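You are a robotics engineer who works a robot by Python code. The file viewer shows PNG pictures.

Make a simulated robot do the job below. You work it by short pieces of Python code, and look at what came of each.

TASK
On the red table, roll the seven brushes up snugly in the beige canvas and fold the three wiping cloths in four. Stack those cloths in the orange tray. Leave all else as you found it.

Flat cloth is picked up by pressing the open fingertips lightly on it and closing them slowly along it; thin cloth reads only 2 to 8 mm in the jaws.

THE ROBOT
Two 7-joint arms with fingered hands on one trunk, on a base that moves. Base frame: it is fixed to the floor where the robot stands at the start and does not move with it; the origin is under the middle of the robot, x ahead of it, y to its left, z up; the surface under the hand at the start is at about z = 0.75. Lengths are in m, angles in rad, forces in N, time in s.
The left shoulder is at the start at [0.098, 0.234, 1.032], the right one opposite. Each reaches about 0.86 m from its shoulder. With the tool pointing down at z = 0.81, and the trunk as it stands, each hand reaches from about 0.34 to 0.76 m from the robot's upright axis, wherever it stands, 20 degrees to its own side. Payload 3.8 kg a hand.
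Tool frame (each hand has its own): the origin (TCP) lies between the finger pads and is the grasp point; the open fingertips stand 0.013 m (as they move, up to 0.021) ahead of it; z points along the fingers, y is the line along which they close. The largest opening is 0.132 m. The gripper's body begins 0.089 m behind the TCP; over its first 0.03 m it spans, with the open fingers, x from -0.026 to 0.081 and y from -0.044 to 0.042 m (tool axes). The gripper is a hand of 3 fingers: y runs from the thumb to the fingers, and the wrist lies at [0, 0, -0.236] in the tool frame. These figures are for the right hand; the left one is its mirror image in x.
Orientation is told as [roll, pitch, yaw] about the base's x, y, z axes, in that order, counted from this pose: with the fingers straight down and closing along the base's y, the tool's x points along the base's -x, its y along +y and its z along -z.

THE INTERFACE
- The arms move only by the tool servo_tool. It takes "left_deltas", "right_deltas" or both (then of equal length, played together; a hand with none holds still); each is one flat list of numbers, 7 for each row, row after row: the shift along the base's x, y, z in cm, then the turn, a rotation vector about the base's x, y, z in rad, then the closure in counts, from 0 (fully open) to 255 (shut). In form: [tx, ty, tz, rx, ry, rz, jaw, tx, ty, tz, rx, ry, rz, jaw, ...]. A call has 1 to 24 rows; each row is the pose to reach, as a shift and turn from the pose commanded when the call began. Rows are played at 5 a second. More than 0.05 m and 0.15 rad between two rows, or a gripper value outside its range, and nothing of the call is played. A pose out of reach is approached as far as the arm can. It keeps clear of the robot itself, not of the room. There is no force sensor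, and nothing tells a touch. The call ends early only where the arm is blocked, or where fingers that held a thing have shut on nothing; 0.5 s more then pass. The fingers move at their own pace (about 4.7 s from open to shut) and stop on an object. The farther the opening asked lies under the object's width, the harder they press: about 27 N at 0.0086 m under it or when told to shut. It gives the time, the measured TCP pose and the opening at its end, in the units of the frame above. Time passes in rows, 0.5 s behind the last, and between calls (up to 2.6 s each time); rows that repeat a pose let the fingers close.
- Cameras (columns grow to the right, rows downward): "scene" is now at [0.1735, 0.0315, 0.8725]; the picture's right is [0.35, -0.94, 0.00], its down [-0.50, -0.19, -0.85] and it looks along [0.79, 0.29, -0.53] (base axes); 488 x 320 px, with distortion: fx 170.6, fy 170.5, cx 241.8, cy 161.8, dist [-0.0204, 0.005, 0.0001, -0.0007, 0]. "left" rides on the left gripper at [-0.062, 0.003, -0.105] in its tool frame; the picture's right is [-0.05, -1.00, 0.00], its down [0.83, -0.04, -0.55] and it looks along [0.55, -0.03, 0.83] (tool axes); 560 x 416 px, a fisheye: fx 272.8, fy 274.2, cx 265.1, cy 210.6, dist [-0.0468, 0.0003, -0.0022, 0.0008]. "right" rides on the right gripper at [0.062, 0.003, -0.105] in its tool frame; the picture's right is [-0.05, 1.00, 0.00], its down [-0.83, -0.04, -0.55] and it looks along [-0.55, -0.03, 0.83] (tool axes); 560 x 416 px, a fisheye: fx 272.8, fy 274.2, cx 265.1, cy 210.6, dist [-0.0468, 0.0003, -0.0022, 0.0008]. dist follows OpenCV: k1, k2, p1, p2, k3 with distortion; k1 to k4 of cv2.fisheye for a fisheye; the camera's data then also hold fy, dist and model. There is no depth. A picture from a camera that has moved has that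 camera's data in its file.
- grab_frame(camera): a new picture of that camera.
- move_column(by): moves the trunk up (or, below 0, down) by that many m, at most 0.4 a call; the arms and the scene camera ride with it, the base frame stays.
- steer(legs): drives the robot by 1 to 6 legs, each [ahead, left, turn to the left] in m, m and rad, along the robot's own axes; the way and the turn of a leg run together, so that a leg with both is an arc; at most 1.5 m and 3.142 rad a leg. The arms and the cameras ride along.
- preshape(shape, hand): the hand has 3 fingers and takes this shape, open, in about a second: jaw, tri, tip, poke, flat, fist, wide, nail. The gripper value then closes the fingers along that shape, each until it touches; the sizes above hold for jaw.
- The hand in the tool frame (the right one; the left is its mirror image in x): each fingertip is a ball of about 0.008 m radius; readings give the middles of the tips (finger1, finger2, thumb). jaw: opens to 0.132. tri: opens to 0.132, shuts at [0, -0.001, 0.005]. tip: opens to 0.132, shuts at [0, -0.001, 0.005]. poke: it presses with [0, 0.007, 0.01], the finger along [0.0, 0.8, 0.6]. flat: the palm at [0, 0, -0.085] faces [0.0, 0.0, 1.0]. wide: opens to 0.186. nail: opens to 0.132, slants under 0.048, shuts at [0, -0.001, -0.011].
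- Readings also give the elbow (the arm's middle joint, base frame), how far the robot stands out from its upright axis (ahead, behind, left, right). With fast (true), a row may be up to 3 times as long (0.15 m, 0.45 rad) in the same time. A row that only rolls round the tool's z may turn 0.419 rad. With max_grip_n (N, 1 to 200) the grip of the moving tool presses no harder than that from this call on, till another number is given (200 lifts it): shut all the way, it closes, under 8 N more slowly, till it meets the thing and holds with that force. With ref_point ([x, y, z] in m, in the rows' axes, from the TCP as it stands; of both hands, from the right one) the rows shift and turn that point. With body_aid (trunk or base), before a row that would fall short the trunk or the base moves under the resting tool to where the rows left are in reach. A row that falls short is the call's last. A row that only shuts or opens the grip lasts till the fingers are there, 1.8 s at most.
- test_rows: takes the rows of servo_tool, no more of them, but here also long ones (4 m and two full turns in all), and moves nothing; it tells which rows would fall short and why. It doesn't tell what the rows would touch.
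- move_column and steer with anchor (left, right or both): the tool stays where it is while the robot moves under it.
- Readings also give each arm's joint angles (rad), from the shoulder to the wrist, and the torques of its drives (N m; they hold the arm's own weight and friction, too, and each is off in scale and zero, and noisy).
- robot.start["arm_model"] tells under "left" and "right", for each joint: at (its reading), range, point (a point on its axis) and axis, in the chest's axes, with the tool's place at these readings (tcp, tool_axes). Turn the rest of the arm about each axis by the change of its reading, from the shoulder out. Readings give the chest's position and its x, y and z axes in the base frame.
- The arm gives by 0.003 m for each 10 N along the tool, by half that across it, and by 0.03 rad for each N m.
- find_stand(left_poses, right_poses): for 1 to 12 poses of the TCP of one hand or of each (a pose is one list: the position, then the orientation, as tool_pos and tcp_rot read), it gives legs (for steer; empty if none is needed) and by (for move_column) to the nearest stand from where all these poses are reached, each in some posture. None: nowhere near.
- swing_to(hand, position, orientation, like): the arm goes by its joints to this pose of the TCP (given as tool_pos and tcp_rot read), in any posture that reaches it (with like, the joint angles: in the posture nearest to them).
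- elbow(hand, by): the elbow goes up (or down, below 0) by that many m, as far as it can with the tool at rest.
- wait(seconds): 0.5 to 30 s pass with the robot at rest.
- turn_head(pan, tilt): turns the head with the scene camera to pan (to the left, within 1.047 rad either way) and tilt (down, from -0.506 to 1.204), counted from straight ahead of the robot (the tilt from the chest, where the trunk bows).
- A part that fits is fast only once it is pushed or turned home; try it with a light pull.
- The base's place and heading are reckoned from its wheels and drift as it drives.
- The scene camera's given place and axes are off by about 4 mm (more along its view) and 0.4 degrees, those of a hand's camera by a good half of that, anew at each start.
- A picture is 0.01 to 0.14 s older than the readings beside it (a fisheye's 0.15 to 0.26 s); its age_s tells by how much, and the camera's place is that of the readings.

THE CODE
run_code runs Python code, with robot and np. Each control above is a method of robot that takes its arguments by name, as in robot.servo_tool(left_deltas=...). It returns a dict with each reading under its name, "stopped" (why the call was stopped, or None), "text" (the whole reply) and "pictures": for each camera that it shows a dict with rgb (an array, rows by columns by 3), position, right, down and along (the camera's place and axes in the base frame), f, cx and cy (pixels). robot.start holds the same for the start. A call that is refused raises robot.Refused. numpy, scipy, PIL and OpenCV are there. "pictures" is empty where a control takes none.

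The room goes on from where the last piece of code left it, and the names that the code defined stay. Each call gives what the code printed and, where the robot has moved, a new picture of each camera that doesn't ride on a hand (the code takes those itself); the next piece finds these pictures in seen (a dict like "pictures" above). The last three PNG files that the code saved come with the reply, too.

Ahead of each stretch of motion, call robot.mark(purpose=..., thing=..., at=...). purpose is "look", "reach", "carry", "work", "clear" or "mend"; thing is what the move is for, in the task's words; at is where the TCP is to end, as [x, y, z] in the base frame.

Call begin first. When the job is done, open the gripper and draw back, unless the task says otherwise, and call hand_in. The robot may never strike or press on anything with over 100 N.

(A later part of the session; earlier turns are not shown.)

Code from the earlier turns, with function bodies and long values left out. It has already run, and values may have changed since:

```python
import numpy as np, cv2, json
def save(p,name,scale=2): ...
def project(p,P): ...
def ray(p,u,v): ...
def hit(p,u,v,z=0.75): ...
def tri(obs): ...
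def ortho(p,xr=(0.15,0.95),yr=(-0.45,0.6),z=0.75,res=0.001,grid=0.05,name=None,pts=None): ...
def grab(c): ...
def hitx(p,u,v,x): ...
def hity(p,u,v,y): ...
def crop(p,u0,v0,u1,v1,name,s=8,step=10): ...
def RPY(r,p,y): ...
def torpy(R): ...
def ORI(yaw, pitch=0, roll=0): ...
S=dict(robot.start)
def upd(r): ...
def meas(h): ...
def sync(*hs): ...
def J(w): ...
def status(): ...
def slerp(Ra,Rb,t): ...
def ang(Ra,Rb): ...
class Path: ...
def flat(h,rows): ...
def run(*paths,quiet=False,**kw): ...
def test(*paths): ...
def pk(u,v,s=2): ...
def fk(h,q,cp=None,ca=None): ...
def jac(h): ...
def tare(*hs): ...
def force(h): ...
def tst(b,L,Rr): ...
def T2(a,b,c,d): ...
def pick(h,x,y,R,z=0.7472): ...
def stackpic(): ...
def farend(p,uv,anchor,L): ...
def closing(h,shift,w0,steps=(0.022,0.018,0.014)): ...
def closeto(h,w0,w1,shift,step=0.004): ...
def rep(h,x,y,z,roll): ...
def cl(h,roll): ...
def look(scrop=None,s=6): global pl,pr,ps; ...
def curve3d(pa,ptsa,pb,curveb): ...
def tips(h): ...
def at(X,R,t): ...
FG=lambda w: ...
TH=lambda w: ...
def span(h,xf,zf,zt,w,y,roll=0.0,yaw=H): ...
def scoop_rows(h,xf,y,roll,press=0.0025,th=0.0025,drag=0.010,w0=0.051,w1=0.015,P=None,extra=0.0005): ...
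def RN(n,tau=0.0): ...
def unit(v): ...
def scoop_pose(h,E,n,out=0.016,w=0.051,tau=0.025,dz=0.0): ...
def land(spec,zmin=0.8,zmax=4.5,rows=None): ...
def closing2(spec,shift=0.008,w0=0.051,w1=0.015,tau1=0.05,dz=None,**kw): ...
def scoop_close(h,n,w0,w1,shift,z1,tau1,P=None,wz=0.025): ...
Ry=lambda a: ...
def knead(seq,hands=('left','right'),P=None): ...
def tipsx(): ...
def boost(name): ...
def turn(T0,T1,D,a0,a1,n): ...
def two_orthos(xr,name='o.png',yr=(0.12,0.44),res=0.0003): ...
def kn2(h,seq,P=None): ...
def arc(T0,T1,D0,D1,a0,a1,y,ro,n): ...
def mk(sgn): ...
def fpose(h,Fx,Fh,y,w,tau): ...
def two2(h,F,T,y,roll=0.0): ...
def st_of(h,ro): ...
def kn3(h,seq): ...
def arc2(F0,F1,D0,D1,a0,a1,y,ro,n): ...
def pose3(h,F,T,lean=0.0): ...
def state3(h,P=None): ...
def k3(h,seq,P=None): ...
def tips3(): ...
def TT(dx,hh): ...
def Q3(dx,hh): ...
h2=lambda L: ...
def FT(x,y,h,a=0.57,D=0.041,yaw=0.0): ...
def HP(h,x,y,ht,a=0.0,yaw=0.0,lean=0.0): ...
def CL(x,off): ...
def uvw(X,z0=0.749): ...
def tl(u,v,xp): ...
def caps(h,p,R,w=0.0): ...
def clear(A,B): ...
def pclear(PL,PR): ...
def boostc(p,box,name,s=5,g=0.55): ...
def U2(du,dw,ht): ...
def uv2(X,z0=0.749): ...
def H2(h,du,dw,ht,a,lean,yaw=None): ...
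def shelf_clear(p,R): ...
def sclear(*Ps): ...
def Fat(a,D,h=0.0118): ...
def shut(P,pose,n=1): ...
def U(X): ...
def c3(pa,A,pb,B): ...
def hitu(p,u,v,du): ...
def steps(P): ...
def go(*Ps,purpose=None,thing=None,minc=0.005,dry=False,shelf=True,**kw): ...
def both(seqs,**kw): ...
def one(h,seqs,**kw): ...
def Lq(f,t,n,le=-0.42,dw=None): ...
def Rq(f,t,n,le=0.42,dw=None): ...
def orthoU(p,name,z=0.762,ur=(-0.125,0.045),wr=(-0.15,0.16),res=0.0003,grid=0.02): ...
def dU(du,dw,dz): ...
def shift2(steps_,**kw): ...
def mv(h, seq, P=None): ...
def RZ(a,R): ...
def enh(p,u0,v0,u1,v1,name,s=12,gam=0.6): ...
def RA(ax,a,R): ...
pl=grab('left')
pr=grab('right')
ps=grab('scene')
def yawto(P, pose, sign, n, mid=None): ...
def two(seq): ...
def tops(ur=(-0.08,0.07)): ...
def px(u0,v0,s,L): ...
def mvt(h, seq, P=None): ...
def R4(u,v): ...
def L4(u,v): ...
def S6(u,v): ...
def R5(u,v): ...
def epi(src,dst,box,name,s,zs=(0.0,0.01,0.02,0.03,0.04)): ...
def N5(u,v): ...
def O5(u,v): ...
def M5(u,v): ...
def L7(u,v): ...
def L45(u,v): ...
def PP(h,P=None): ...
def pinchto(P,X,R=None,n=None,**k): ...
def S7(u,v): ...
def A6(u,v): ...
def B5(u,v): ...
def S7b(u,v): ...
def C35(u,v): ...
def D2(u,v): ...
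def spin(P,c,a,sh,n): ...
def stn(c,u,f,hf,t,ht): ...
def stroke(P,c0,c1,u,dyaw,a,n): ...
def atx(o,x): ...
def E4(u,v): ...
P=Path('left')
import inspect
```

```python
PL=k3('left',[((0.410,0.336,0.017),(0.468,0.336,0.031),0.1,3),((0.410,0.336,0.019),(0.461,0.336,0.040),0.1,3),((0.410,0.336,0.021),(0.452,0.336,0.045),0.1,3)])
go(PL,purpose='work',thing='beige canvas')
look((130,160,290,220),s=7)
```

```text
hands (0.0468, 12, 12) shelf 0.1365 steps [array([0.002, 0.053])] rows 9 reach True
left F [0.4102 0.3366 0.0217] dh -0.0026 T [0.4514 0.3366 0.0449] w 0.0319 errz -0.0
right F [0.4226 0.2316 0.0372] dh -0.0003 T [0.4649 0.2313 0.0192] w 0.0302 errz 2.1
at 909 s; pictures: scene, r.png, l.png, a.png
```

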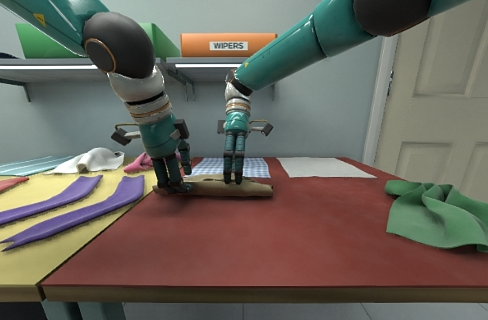

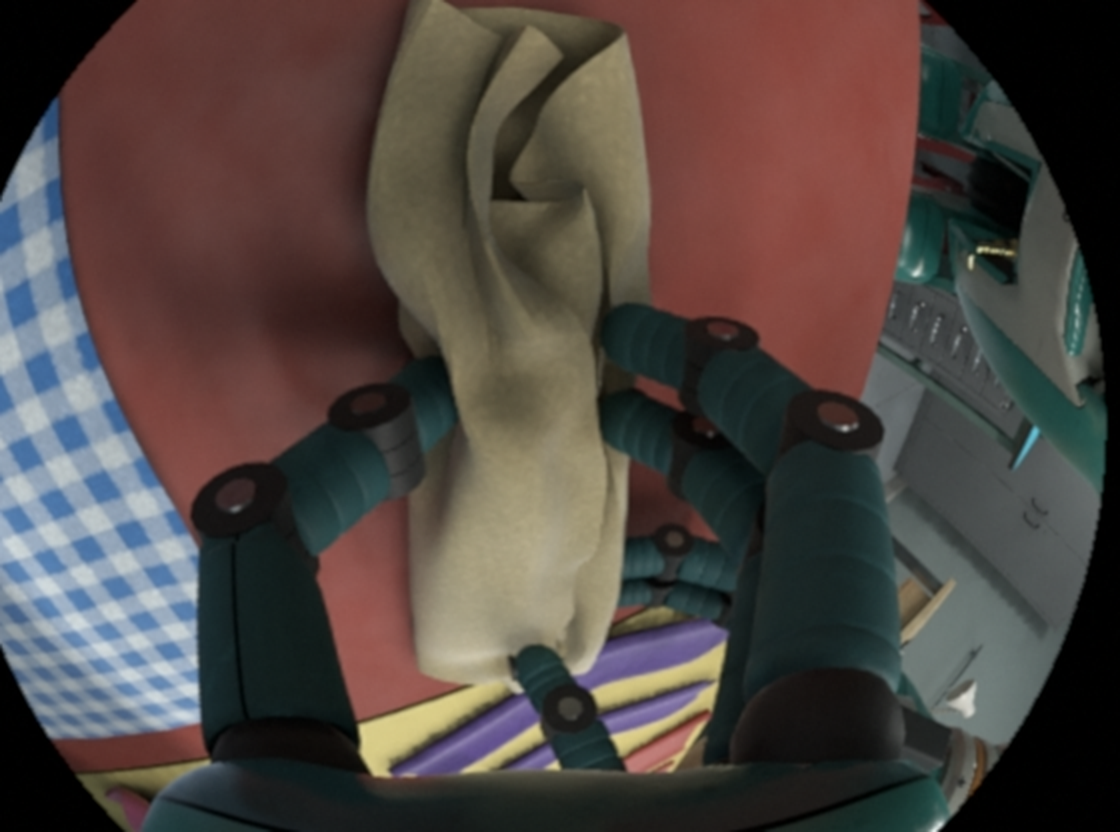

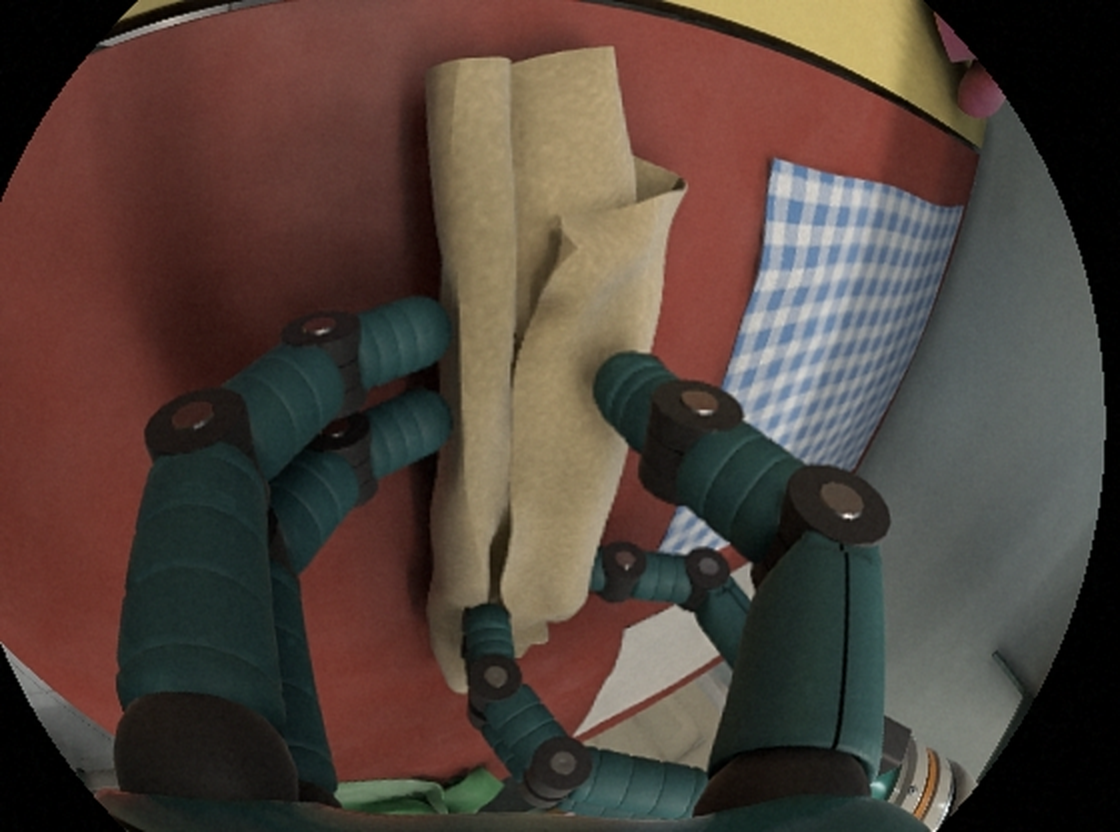

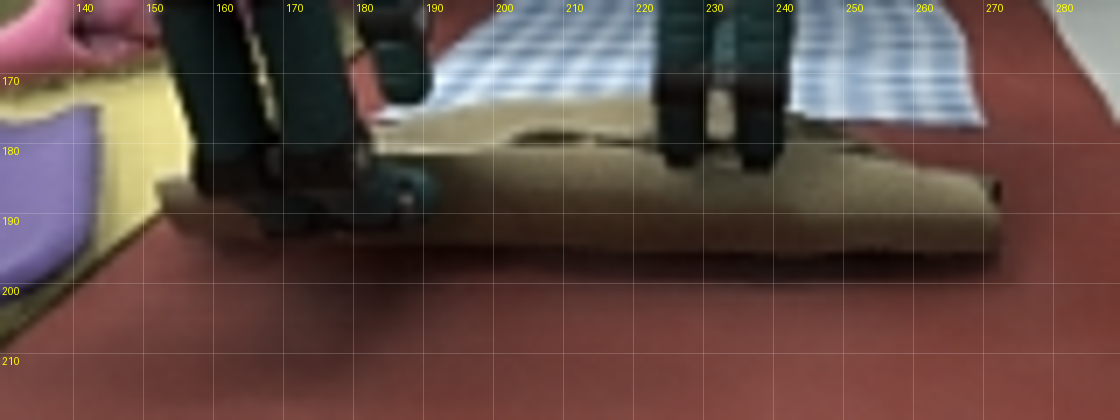

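```python
PR=k3('right',[((0.416,0.2316,0.045),(0.469,0.2313,0.021),-0.05,3),((0.408,0.2316,0.052),(0.482,0.2313,0.030),-0.05,3),((0.408,0.2316,0.075),(0.484,0.2313,0.065),-0.05,3),((0.408,0.2316,0.11),(0.484,0.2313,0.11),-0.05,3)])
PL=k3('left',[((0.400,0.336,0.024),(0.455,0.336,0.052),0.1,3),((0.396,0.336,0.040),(0.462,0.336,0.062),0.1,3),((0.398,0.338,0.075),(0.468,0.338,0.085),0.1,3),((0.400,0.340,0.11),(0.472,0.340,0.11),0.1,3)])
go(PL,PR,purpose='clear',thing='beige canvas')
look((130,160,290,220),s=7)
```

```text
hands (0.0151, 12, 12) shelf 0.0173 steps [array([0.01 , 0.061]), array([0.013, 0.057])] rows 12 reach True
left F [0.4006 0.34   0.1108] dh -0.0028 T [0.4719 0.3397 0.1105] w 0.0544 errz 0.2
right F [0.4086 0.2312 0.1108] dh 0.0001 T [0.4847 0.2303 0.1102] w 0.0587 errz 0.1
at 912 s; pictures: scene, r.png, l.png, a.png
```

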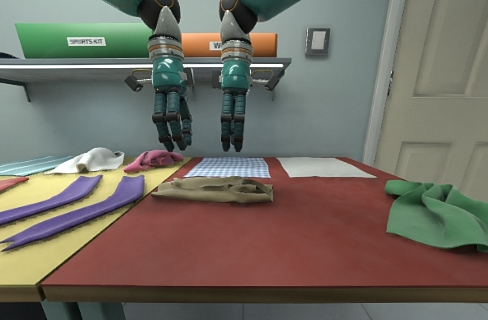

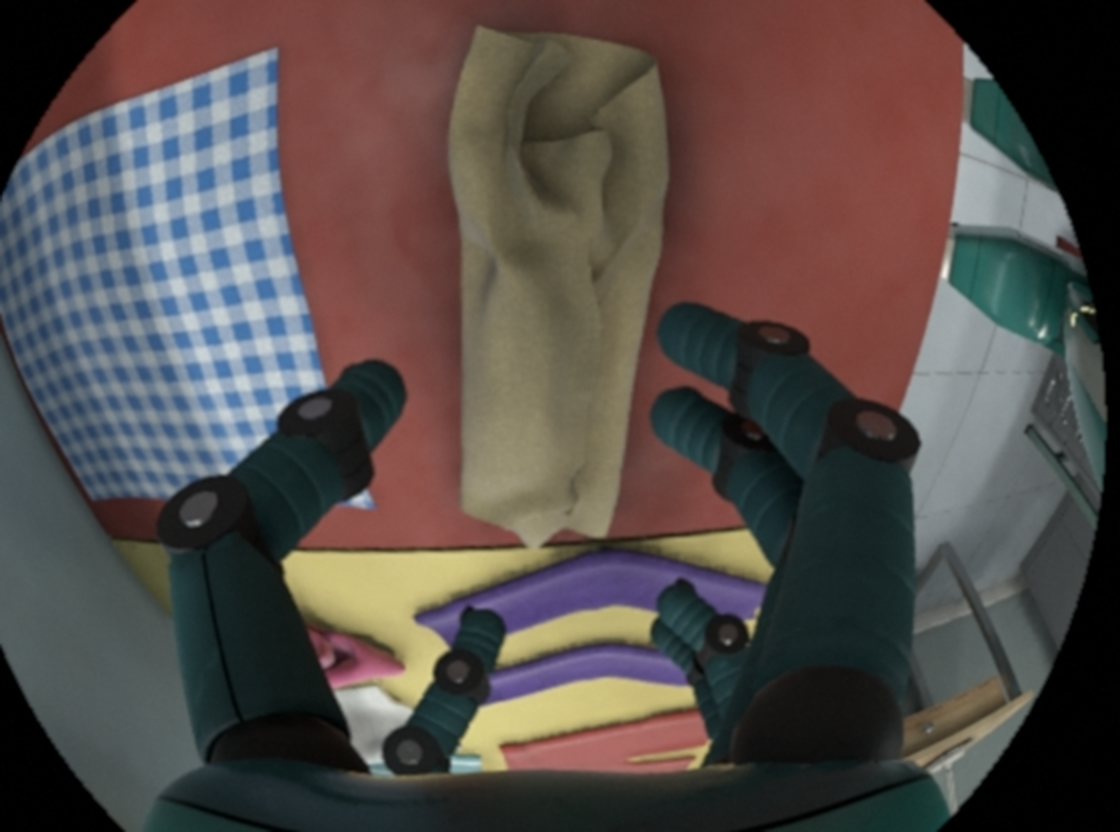

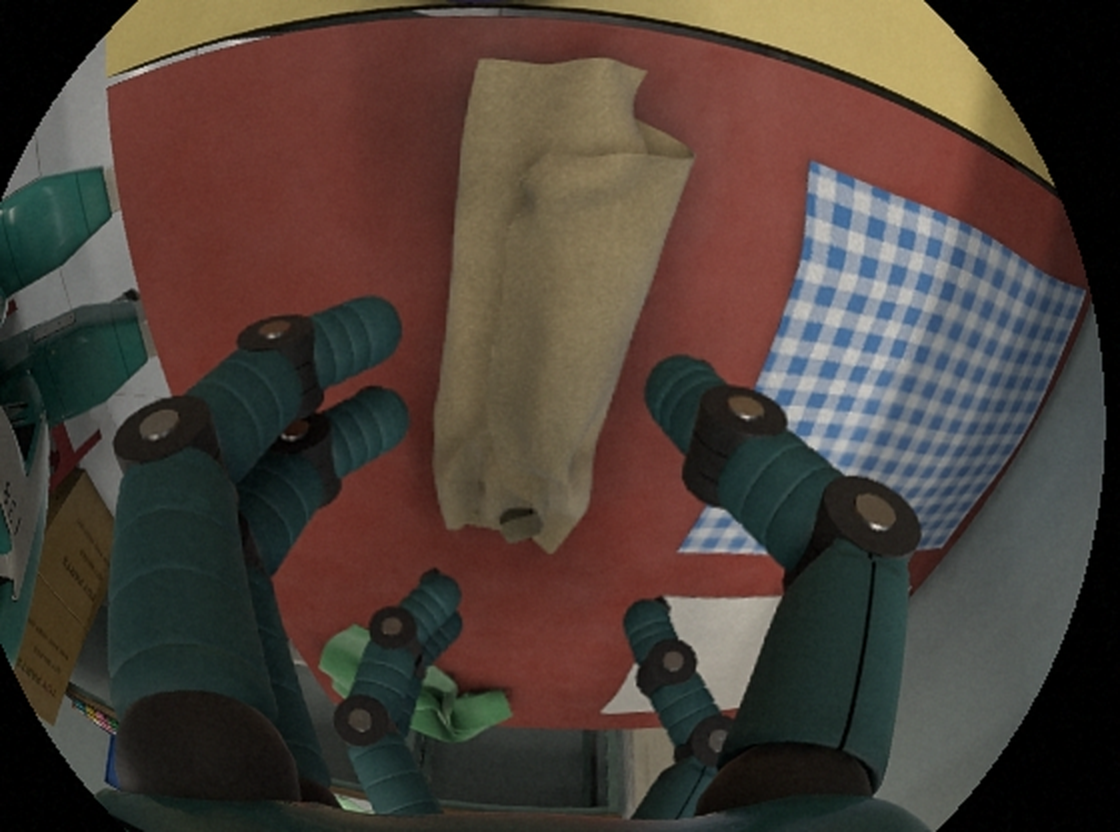

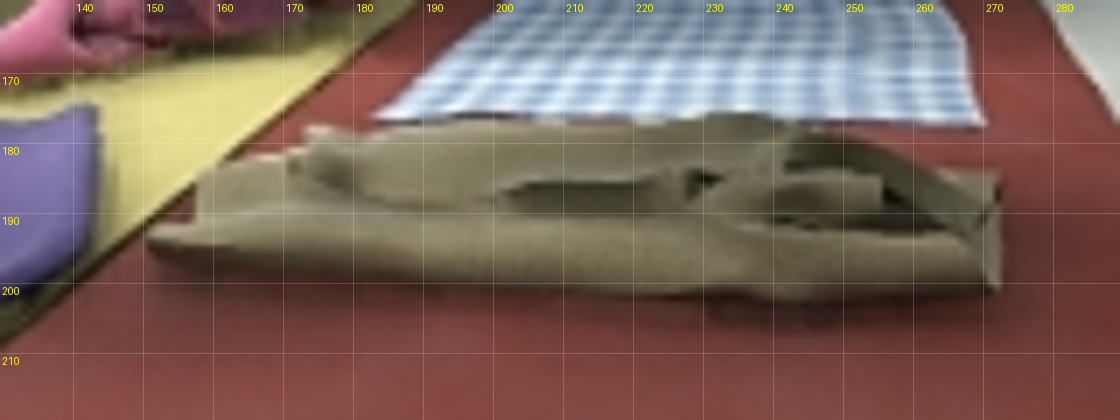

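```python
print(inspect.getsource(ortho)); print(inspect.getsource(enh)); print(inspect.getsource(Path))
ortho(pr,xr=(0.35,0.55),yr=(0.11,0.44),z=0.762,res=0.0004,grid=0.02,name='o1.png')
ortho(pl,xr=(0.35,0.55),yr=(0.11,0.44),z=0.762,res=0.0004,grid=0.02,name='o2.png')
for u,v in [(200,200),(240,202),(170,197),(270,201)]:
    print(hit(ps,u,v,0.755))
```

```text
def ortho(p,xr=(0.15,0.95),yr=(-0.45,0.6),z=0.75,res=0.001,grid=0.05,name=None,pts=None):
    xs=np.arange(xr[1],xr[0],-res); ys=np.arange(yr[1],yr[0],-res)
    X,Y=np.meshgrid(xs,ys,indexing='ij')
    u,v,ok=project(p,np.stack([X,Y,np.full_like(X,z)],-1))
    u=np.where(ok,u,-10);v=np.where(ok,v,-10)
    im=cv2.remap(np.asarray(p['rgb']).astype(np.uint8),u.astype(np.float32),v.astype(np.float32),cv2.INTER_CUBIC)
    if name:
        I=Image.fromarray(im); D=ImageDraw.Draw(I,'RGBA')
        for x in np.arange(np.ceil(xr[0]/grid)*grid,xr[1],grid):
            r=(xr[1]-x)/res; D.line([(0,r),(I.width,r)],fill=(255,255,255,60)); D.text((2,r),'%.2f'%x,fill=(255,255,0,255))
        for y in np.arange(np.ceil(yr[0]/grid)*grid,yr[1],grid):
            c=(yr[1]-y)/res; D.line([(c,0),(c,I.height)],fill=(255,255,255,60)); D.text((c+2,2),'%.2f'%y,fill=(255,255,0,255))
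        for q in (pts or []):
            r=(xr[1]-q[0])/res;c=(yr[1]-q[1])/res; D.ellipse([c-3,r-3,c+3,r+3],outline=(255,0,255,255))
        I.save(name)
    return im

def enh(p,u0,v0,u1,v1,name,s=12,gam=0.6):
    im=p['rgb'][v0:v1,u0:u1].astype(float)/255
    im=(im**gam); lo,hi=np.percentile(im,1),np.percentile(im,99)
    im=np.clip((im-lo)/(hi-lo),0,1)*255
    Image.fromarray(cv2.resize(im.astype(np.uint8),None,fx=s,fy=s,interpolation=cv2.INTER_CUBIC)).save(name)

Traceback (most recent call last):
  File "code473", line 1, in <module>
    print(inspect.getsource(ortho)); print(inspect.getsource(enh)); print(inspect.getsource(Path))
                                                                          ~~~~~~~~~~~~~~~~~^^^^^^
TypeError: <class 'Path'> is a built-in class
at 912 s; pictures: none, as the robot has not moved
```

```python
ortho(pr,xr=(0.35,0.55),yr=(0.11,0.44),z=0.762,res=0.0004,grid=0.02,name='o1.png')
ortho(pl,xr=(0.35,0.55),yr=(0.11,0.44),z=0.762,res=0.0004,grid=0.02,name='o2.png')
for u,v in [(200,200),(240,202),(170,197),(270,201)]:
    print(hit(ps,u,v,0.755))
```

```text
[0.39179522 0.29696032 0.755     ]
[0.38368056 0.21849421 0.755     ]
[0.40464348 0.36125099 0.755     ]
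[0.3876299 0.1604549 0.755    ]
at 912 s; pictures: o1.png, o2.png
```

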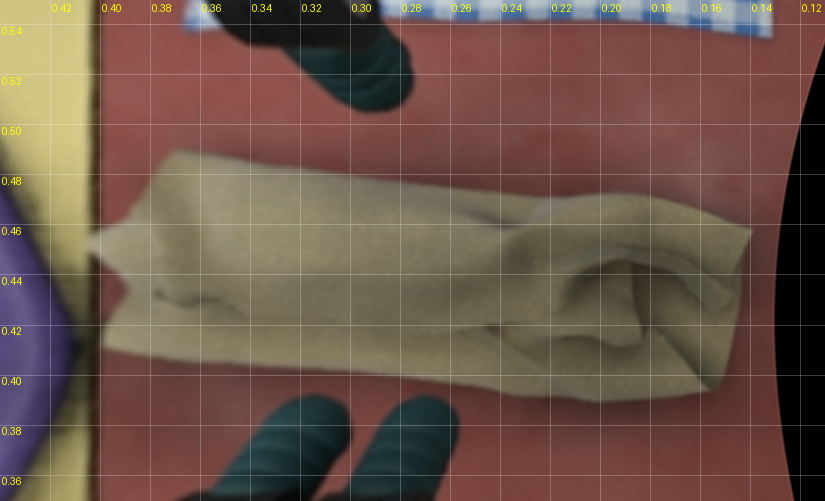

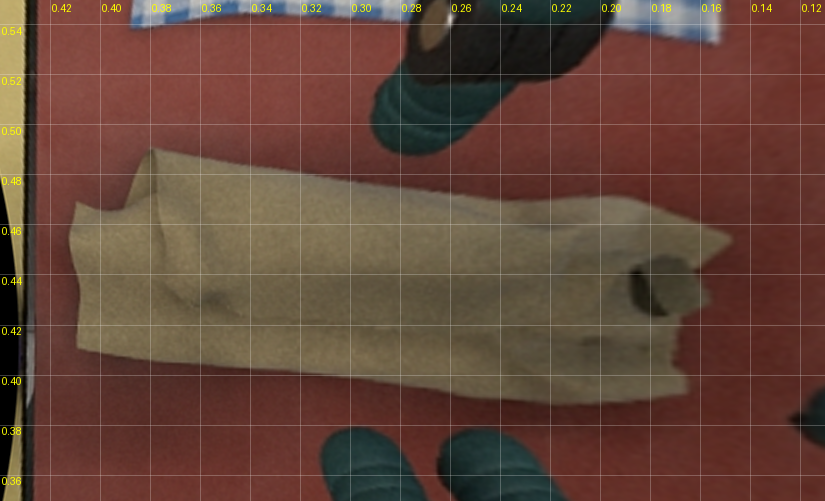

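```python
for k,v in S.items():
    if k not in('text',): print(k, np.round(v,3) if isinstance(v,(list,np.ndarray,float)) and not (isinstance(v,list) and v and isinstance(v[0],(dict,str))) else v)
print(S['text'])
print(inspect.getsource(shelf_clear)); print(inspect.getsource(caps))
ortho(ps,xr=(0.2,0.83),yr=(-0.3,0.45),z=0.751,res=0.0008,grid=0.05,name='o1.png')
ortho(pl,xr=(0.2,0.83),yr=(-0.3,0.45),z=0.751,res=0.0008,grid=0.05,name='o2.png')
```

```text
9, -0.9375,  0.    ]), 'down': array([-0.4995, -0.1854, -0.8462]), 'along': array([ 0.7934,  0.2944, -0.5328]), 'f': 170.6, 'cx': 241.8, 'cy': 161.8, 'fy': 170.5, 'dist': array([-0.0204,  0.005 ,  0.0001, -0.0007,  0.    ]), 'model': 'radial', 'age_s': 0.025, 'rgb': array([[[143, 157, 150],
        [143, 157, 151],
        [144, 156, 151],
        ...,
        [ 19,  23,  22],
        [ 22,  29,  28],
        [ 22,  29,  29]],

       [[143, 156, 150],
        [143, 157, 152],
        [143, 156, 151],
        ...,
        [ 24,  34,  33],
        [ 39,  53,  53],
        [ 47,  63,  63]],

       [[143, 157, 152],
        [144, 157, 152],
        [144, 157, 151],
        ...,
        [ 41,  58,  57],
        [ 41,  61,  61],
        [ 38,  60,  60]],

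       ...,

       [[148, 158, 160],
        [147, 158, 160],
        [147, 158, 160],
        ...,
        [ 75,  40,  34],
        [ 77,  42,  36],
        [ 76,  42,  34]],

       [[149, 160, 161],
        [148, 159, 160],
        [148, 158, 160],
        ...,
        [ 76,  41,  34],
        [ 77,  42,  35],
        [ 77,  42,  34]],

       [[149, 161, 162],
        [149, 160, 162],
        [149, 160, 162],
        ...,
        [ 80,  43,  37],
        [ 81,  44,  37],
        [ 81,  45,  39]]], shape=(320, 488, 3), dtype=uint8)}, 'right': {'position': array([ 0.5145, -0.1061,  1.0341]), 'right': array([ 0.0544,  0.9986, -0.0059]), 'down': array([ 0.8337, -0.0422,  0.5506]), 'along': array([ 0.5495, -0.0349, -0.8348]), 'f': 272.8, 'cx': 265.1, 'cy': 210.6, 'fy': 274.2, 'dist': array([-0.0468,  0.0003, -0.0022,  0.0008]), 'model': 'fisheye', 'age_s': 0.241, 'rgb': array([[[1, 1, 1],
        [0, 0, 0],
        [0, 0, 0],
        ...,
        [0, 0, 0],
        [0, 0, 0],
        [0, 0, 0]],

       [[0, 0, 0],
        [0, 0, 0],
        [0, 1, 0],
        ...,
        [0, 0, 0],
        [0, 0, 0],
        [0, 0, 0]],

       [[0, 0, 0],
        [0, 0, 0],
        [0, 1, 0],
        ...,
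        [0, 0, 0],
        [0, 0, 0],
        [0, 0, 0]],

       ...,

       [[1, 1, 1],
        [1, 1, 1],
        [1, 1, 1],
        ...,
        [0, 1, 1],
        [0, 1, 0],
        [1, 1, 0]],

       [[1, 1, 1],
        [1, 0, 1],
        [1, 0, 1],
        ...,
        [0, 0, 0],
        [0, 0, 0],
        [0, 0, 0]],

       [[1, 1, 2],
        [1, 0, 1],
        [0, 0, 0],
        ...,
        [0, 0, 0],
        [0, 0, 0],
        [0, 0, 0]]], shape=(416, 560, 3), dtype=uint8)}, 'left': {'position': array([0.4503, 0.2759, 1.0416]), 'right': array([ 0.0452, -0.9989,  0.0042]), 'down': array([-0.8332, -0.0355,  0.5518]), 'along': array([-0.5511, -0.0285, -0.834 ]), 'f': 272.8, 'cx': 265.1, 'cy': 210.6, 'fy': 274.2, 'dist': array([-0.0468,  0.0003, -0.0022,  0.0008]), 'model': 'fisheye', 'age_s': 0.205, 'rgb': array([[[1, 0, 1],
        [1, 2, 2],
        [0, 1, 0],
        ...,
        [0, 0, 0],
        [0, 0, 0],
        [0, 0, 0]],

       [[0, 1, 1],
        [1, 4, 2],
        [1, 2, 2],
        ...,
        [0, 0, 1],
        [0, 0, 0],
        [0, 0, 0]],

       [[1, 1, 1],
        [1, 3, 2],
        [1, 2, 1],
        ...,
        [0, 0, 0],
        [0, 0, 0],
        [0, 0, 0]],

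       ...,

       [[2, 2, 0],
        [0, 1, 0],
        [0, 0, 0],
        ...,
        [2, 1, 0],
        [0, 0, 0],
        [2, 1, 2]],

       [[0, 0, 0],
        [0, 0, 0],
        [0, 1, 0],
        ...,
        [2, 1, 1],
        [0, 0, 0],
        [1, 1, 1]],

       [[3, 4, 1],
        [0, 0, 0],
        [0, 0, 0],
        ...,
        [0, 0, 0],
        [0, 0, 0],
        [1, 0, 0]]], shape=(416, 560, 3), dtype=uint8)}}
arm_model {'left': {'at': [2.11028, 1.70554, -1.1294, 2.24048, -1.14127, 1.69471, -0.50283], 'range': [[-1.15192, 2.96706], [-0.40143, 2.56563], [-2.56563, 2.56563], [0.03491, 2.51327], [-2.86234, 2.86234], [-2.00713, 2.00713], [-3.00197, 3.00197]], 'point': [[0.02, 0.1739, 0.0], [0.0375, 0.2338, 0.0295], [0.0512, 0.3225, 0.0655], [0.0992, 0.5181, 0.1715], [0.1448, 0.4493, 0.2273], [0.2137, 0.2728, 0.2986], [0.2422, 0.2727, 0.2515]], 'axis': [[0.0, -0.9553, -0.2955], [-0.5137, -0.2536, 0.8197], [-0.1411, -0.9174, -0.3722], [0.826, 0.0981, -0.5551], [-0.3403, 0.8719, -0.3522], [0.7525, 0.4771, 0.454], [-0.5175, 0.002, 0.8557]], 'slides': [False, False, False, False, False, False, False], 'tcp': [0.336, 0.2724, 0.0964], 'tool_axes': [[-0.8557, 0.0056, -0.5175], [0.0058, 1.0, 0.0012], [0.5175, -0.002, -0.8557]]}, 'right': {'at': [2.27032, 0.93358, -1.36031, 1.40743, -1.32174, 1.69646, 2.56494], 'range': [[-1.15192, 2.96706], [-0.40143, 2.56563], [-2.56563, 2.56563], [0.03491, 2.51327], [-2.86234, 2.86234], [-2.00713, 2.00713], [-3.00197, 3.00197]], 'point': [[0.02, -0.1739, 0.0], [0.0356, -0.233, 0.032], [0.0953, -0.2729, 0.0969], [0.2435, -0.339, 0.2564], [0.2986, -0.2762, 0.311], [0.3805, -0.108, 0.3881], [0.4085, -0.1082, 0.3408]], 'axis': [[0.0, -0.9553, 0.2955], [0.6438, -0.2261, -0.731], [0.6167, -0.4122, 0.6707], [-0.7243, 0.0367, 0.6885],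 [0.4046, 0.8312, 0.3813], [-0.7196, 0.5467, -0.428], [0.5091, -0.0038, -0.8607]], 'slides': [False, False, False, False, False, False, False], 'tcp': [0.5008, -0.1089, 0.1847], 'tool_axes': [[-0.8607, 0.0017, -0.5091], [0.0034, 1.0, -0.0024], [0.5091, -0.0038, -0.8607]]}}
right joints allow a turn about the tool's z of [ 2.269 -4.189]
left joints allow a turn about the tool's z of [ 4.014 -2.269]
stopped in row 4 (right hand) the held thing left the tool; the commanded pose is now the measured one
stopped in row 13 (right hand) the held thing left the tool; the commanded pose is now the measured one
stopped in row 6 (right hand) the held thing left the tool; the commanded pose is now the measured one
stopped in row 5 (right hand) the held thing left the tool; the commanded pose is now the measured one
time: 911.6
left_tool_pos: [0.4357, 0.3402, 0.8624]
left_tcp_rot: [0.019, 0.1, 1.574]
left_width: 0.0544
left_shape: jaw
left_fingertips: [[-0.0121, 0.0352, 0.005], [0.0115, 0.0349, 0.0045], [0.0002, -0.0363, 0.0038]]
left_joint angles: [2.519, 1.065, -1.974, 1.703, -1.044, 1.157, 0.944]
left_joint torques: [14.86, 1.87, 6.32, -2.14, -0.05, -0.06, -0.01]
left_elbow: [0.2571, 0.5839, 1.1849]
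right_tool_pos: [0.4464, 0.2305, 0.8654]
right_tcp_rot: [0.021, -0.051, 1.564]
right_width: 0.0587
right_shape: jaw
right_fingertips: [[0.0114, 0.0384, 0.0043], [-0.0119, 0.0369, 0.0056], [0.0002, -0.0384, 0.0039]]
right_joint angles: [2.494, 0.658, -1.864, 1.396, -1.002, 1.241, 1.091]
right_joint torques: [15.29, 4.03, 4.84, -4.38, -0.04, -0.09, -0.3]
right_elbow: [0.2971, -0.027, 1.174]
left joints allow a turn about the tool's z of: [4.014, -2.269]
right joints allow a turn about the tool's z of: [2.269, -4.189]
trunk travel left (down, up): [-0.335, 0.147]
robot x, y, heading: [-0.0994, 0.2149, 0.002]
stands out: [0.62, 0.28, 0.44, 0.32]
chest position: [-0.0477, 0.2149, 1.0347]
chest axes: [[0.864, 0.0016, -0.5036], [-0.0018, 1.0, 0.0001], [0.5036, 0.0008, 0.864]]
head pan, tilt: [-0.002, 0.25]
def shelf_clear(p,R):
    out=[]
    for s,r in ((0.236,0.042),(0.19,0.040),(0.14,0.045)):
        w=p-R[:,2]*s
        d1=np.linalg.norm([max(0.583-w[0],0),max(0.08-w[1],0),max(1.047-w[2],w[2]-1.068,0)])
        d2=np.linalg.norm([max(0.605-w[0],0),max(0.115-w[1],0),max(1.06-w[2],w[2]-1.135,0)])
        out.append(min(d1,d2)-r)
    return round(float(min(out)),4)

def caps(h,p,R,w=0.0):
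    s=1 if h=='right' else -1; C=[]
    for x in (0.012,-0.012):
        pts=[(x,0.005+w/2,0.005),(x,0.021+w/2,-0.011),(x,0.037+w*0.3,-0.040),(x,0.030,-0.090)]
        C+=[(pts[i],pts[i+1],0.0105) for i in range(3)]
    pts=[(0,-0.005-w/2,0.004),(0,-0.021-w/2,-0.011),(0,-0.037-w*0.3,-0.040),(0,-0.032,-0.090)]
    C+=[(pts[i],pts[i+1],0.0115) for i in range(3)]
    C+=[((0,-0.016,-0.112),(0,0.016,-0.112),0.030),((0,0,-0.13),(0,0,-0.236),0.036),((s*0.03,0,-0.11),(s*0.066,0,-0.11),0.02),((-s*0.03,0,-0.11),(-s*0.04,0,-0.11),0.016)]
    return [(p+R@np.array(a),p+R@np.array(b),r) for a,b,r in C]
at 912 s; pictures: o1.png, o2.png
```

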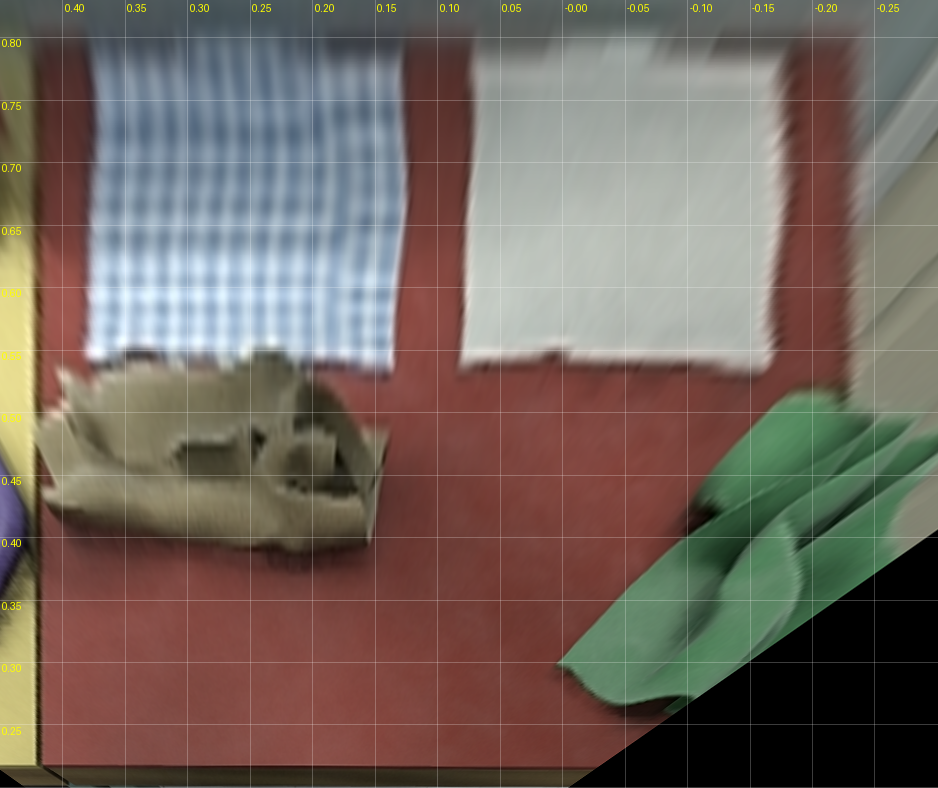

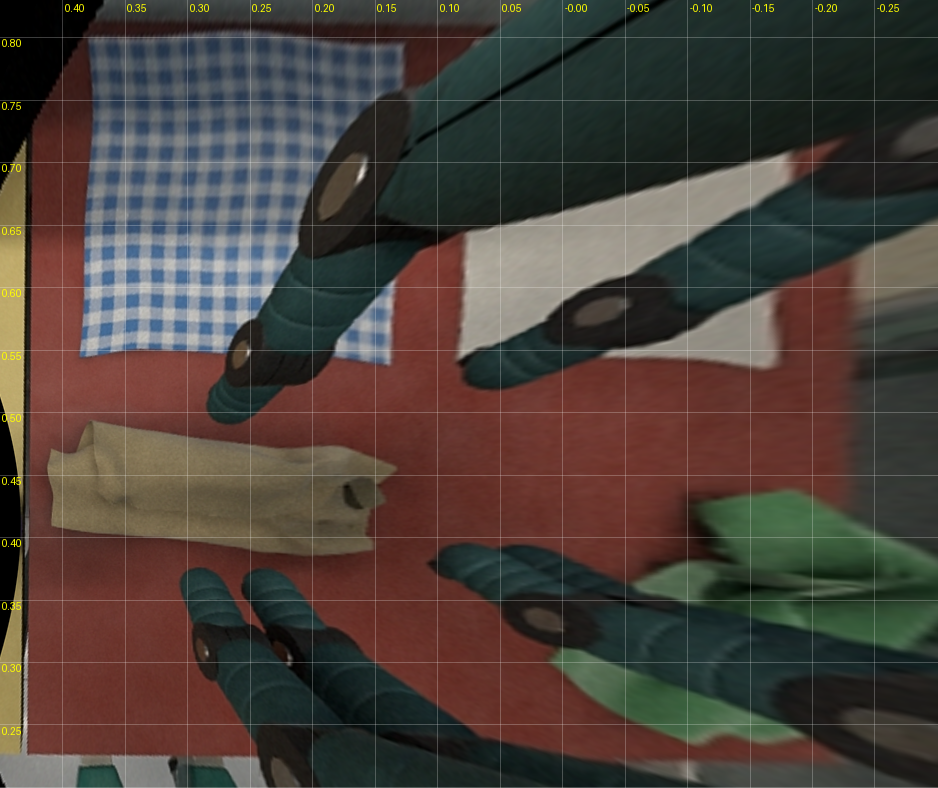

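```python
robot.mark(purpose='reach',thing='green wiping cloth',at=[0.446,-0.05,0.865])
r=robot.steer(legs=[[-0.01,-0.285,0.0]]); upd(r); sync(); print(r['stopped'],S['robot x, y, heading'])
tips3()
look((130,130,400,280),s=4)
```

```text
None [-0.1107, -0.0669, -0.004]
left F [0.3892 0.0582 0.1109] dh -0.0028 T [0.4605 0.0577 0.1106] w 0.0544 errz 0.0
right F [ 0.3966 -0.0504  0.1107] dh 0.0002 T [ 0.4727 -0.0517  0.1101] w 0.0587 errz 0.0
at 915 s; pictures: scene, r.png, l.png, a.png
```

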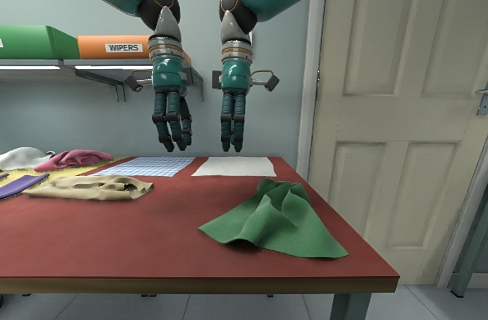

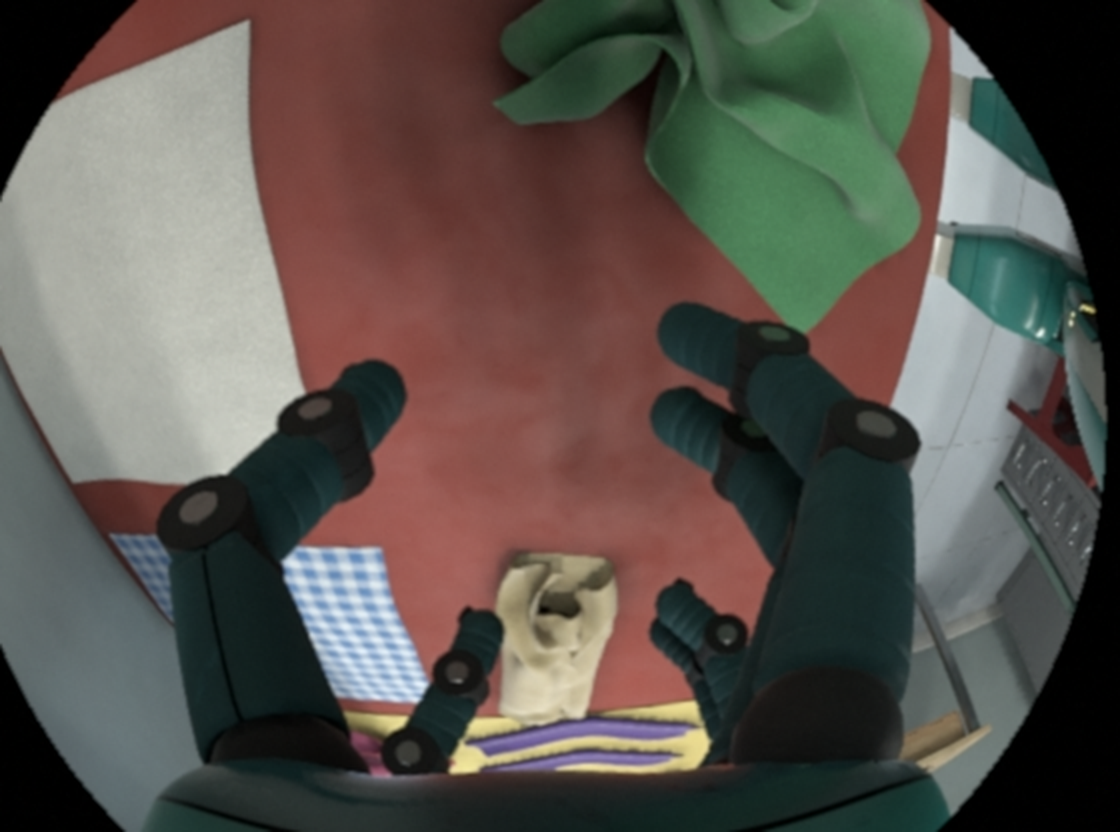

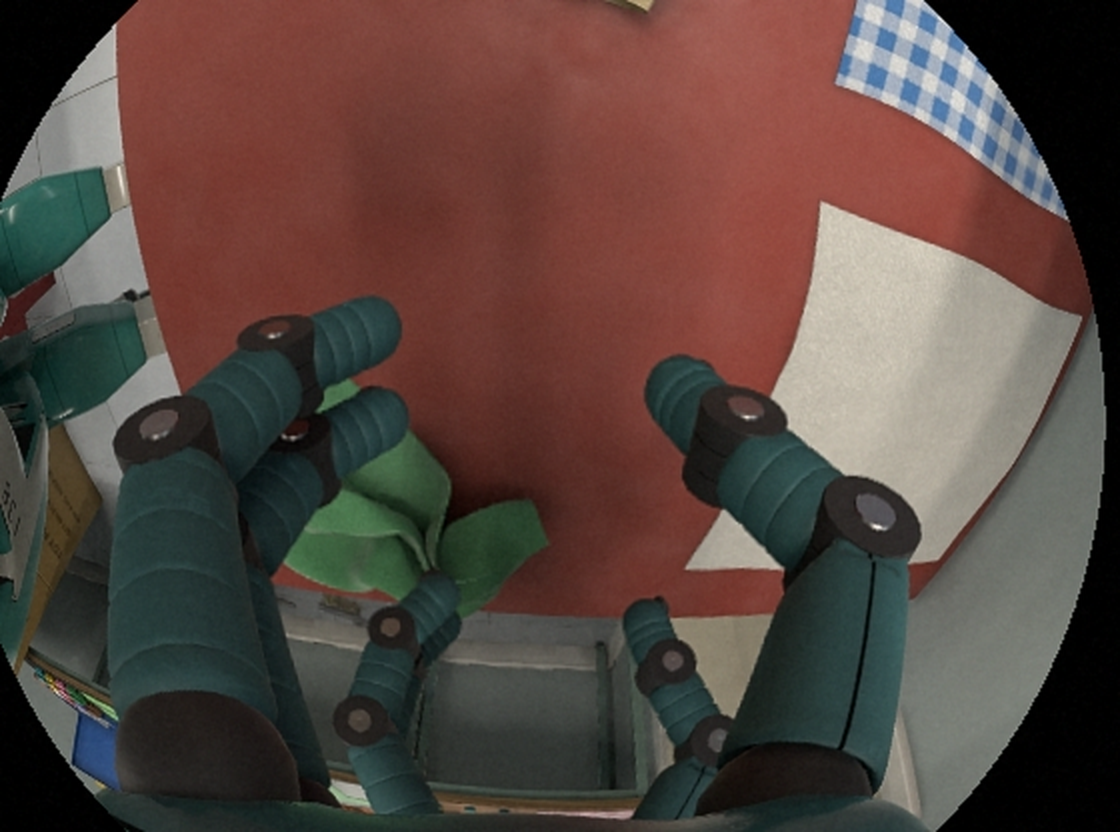

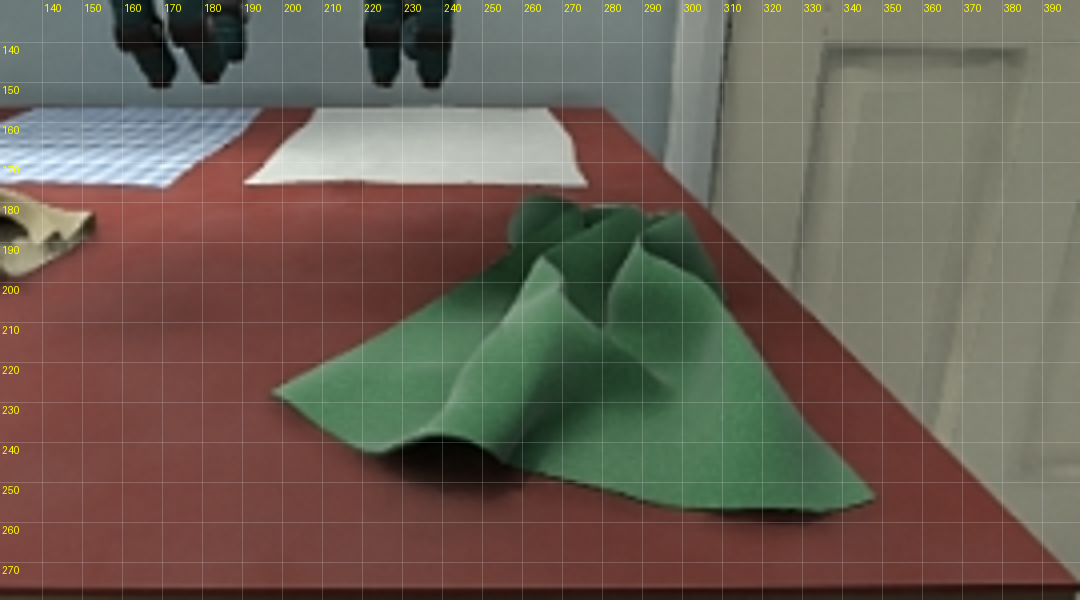

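```python
print('A scene',hit(ps,197.3,227.3,0.751),'A right',hit(pr,807/2,332/2,0.751), tri([(ps,197.3,227.3),(pr,807/2,332/2)]))
print('B scene',hit(ps,348,253.5,0.751))
for u,v in [(222,242.5),(238,238.5),(256,245),(280,251),(300,256),(333,257),(330,232),(311,205),(228,211),(247,202)]:
    print(u,v,hit(ps,u,v,0.751).round(3))
ortho(ps,xr=(0.2,0.55),yr=(-0.28,0.1),z=0.751,res=0.0005,grid=0.02,name='o1.png')
ortho(pr,xr=(0.2,0.55),yr=(-0.28,0.1),z=0.751,res=0.0005,grid=0.02,name='o2.png')
ortho(pl,xr=(0.2,0.55),yr=(-0.28,0.1),z=0.751,res=0.0005,grid=0.02,name='o3.png')
```

```text
A scene [2.99398532e-01 7.37869450e-04 7.51000000e-01] A right [ 0.29698564 -0.0033062   0.751     ] (array([ 0.29704376, -0.00160138,  0.75177066]), [0.0018700610631862855, 0.0018700610631863207])
B scene [ 0.24627193 -0.19590184  0.751     ]
222 242.5 [ 0.267 -0.04   0.751]
238 238.5 [ 0.275 -0.061  0.751]
256 245 [ 0.262 -0.085  0.751]
280 251 [ 0.251 -0.114  0.751]
300 256 [ 0.243 -0.136  0.751]
333 257 [ 0.241 -0.175  0.751]
330 232 [ 0.287 -0.194  0.751]
311 205 [ 0.367 -0.198  0.751]
228 211 [ 0.346 -0.042  0.751]
247 202 [ 0.38  -0.077  0.751]
at 915 s; pictures: o1.png, o2.png, o3.png
```

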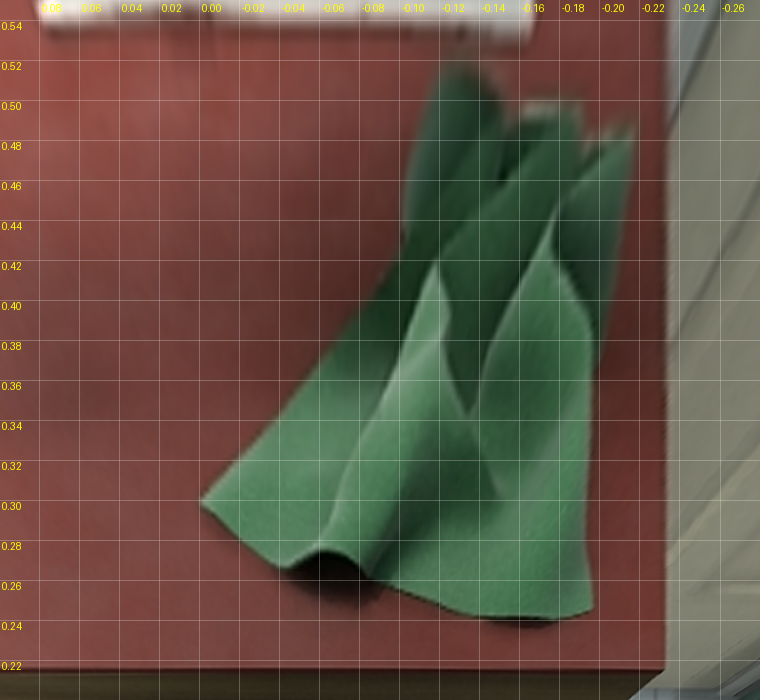

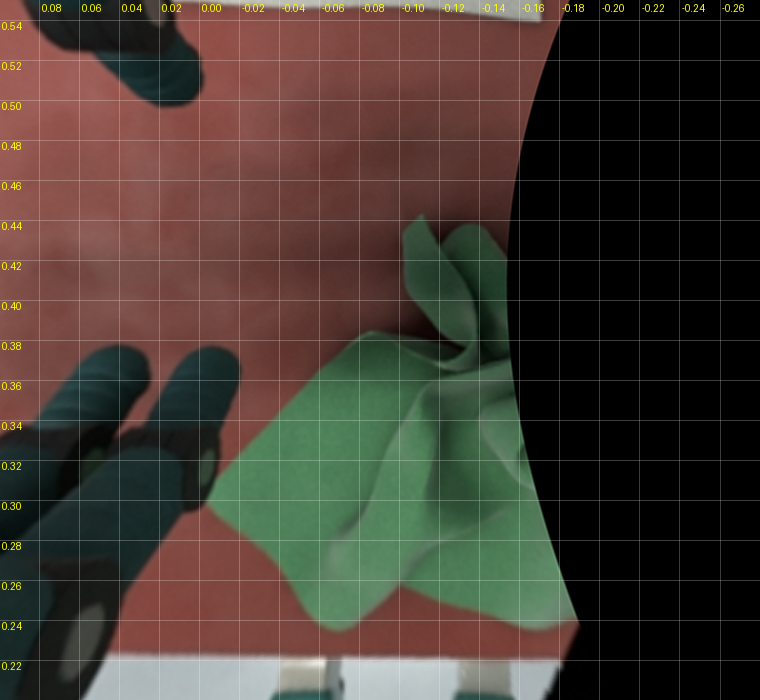

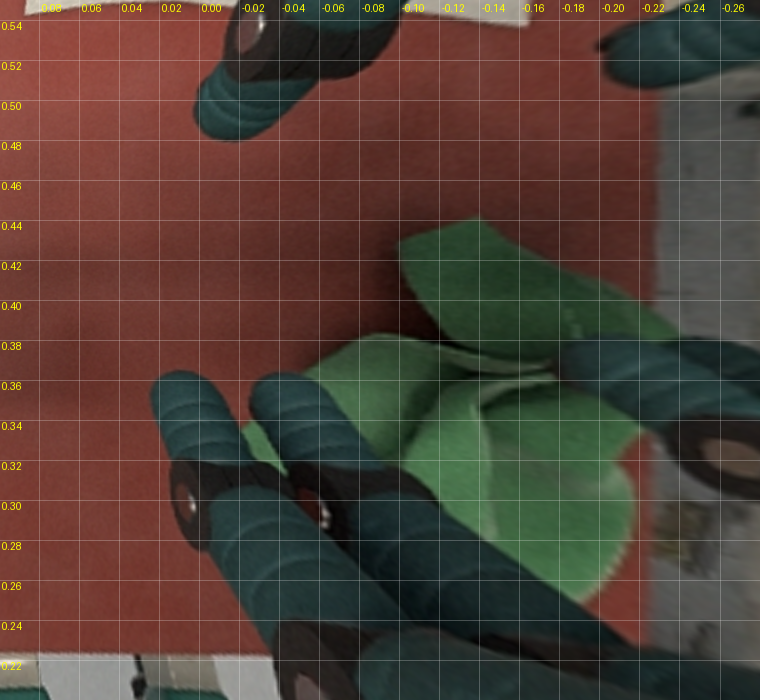

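```python
def FT(E,n,out=0.014,inn=0.039,hF=0.005,hT=0.0072):
    n=unit(np.array(n,float)[:2]); E=np.array(E,float)[:2]
    return (*(E-n*out),hF),(*(E+n*inn),hT)
EA=(0.283,-0.019); nA=(0.77,-0.64); EB=(0.239,-0.172); nB=(1,0.0)
pa=pose3('left',*FT(EA,nA,hF=0.040,hT=0.042),0.0); pb=pose3('right',*FT(EB,nB,hF=0.040,hT=0.042),0.0)
PL=Path('left').to(*pa,via=[[0.30,0.0,0.87]],n=9); PR=Path('right').to(*pb,via=[[0.25,-0.17,0.90]],n=9)
go(PL,PR,purpose='reach',thing='green wiping cloth',max_grip_n=20)
look((180,150,380,280),s=5)
```

```text
hands (0.02, 12, 12) shelf 0.1338 steps [array([0.021, 0.078]), array([0.029, 0.007])] rows 9 reach True
left F [ 0.2721 -0.0107  0.0401] dh 0.0007 T [ 0.3126 -0.0449  0.0419] w 0.0362 errz -0.2
right F [ 0.2244 -0.1723  0.0403] dh 0.0003 T [ 0.2774 -0.1722  0.0415] w 0.0367 errz -0.1
at 917 s; pictures: scene, r.png, l.png, a.png
```

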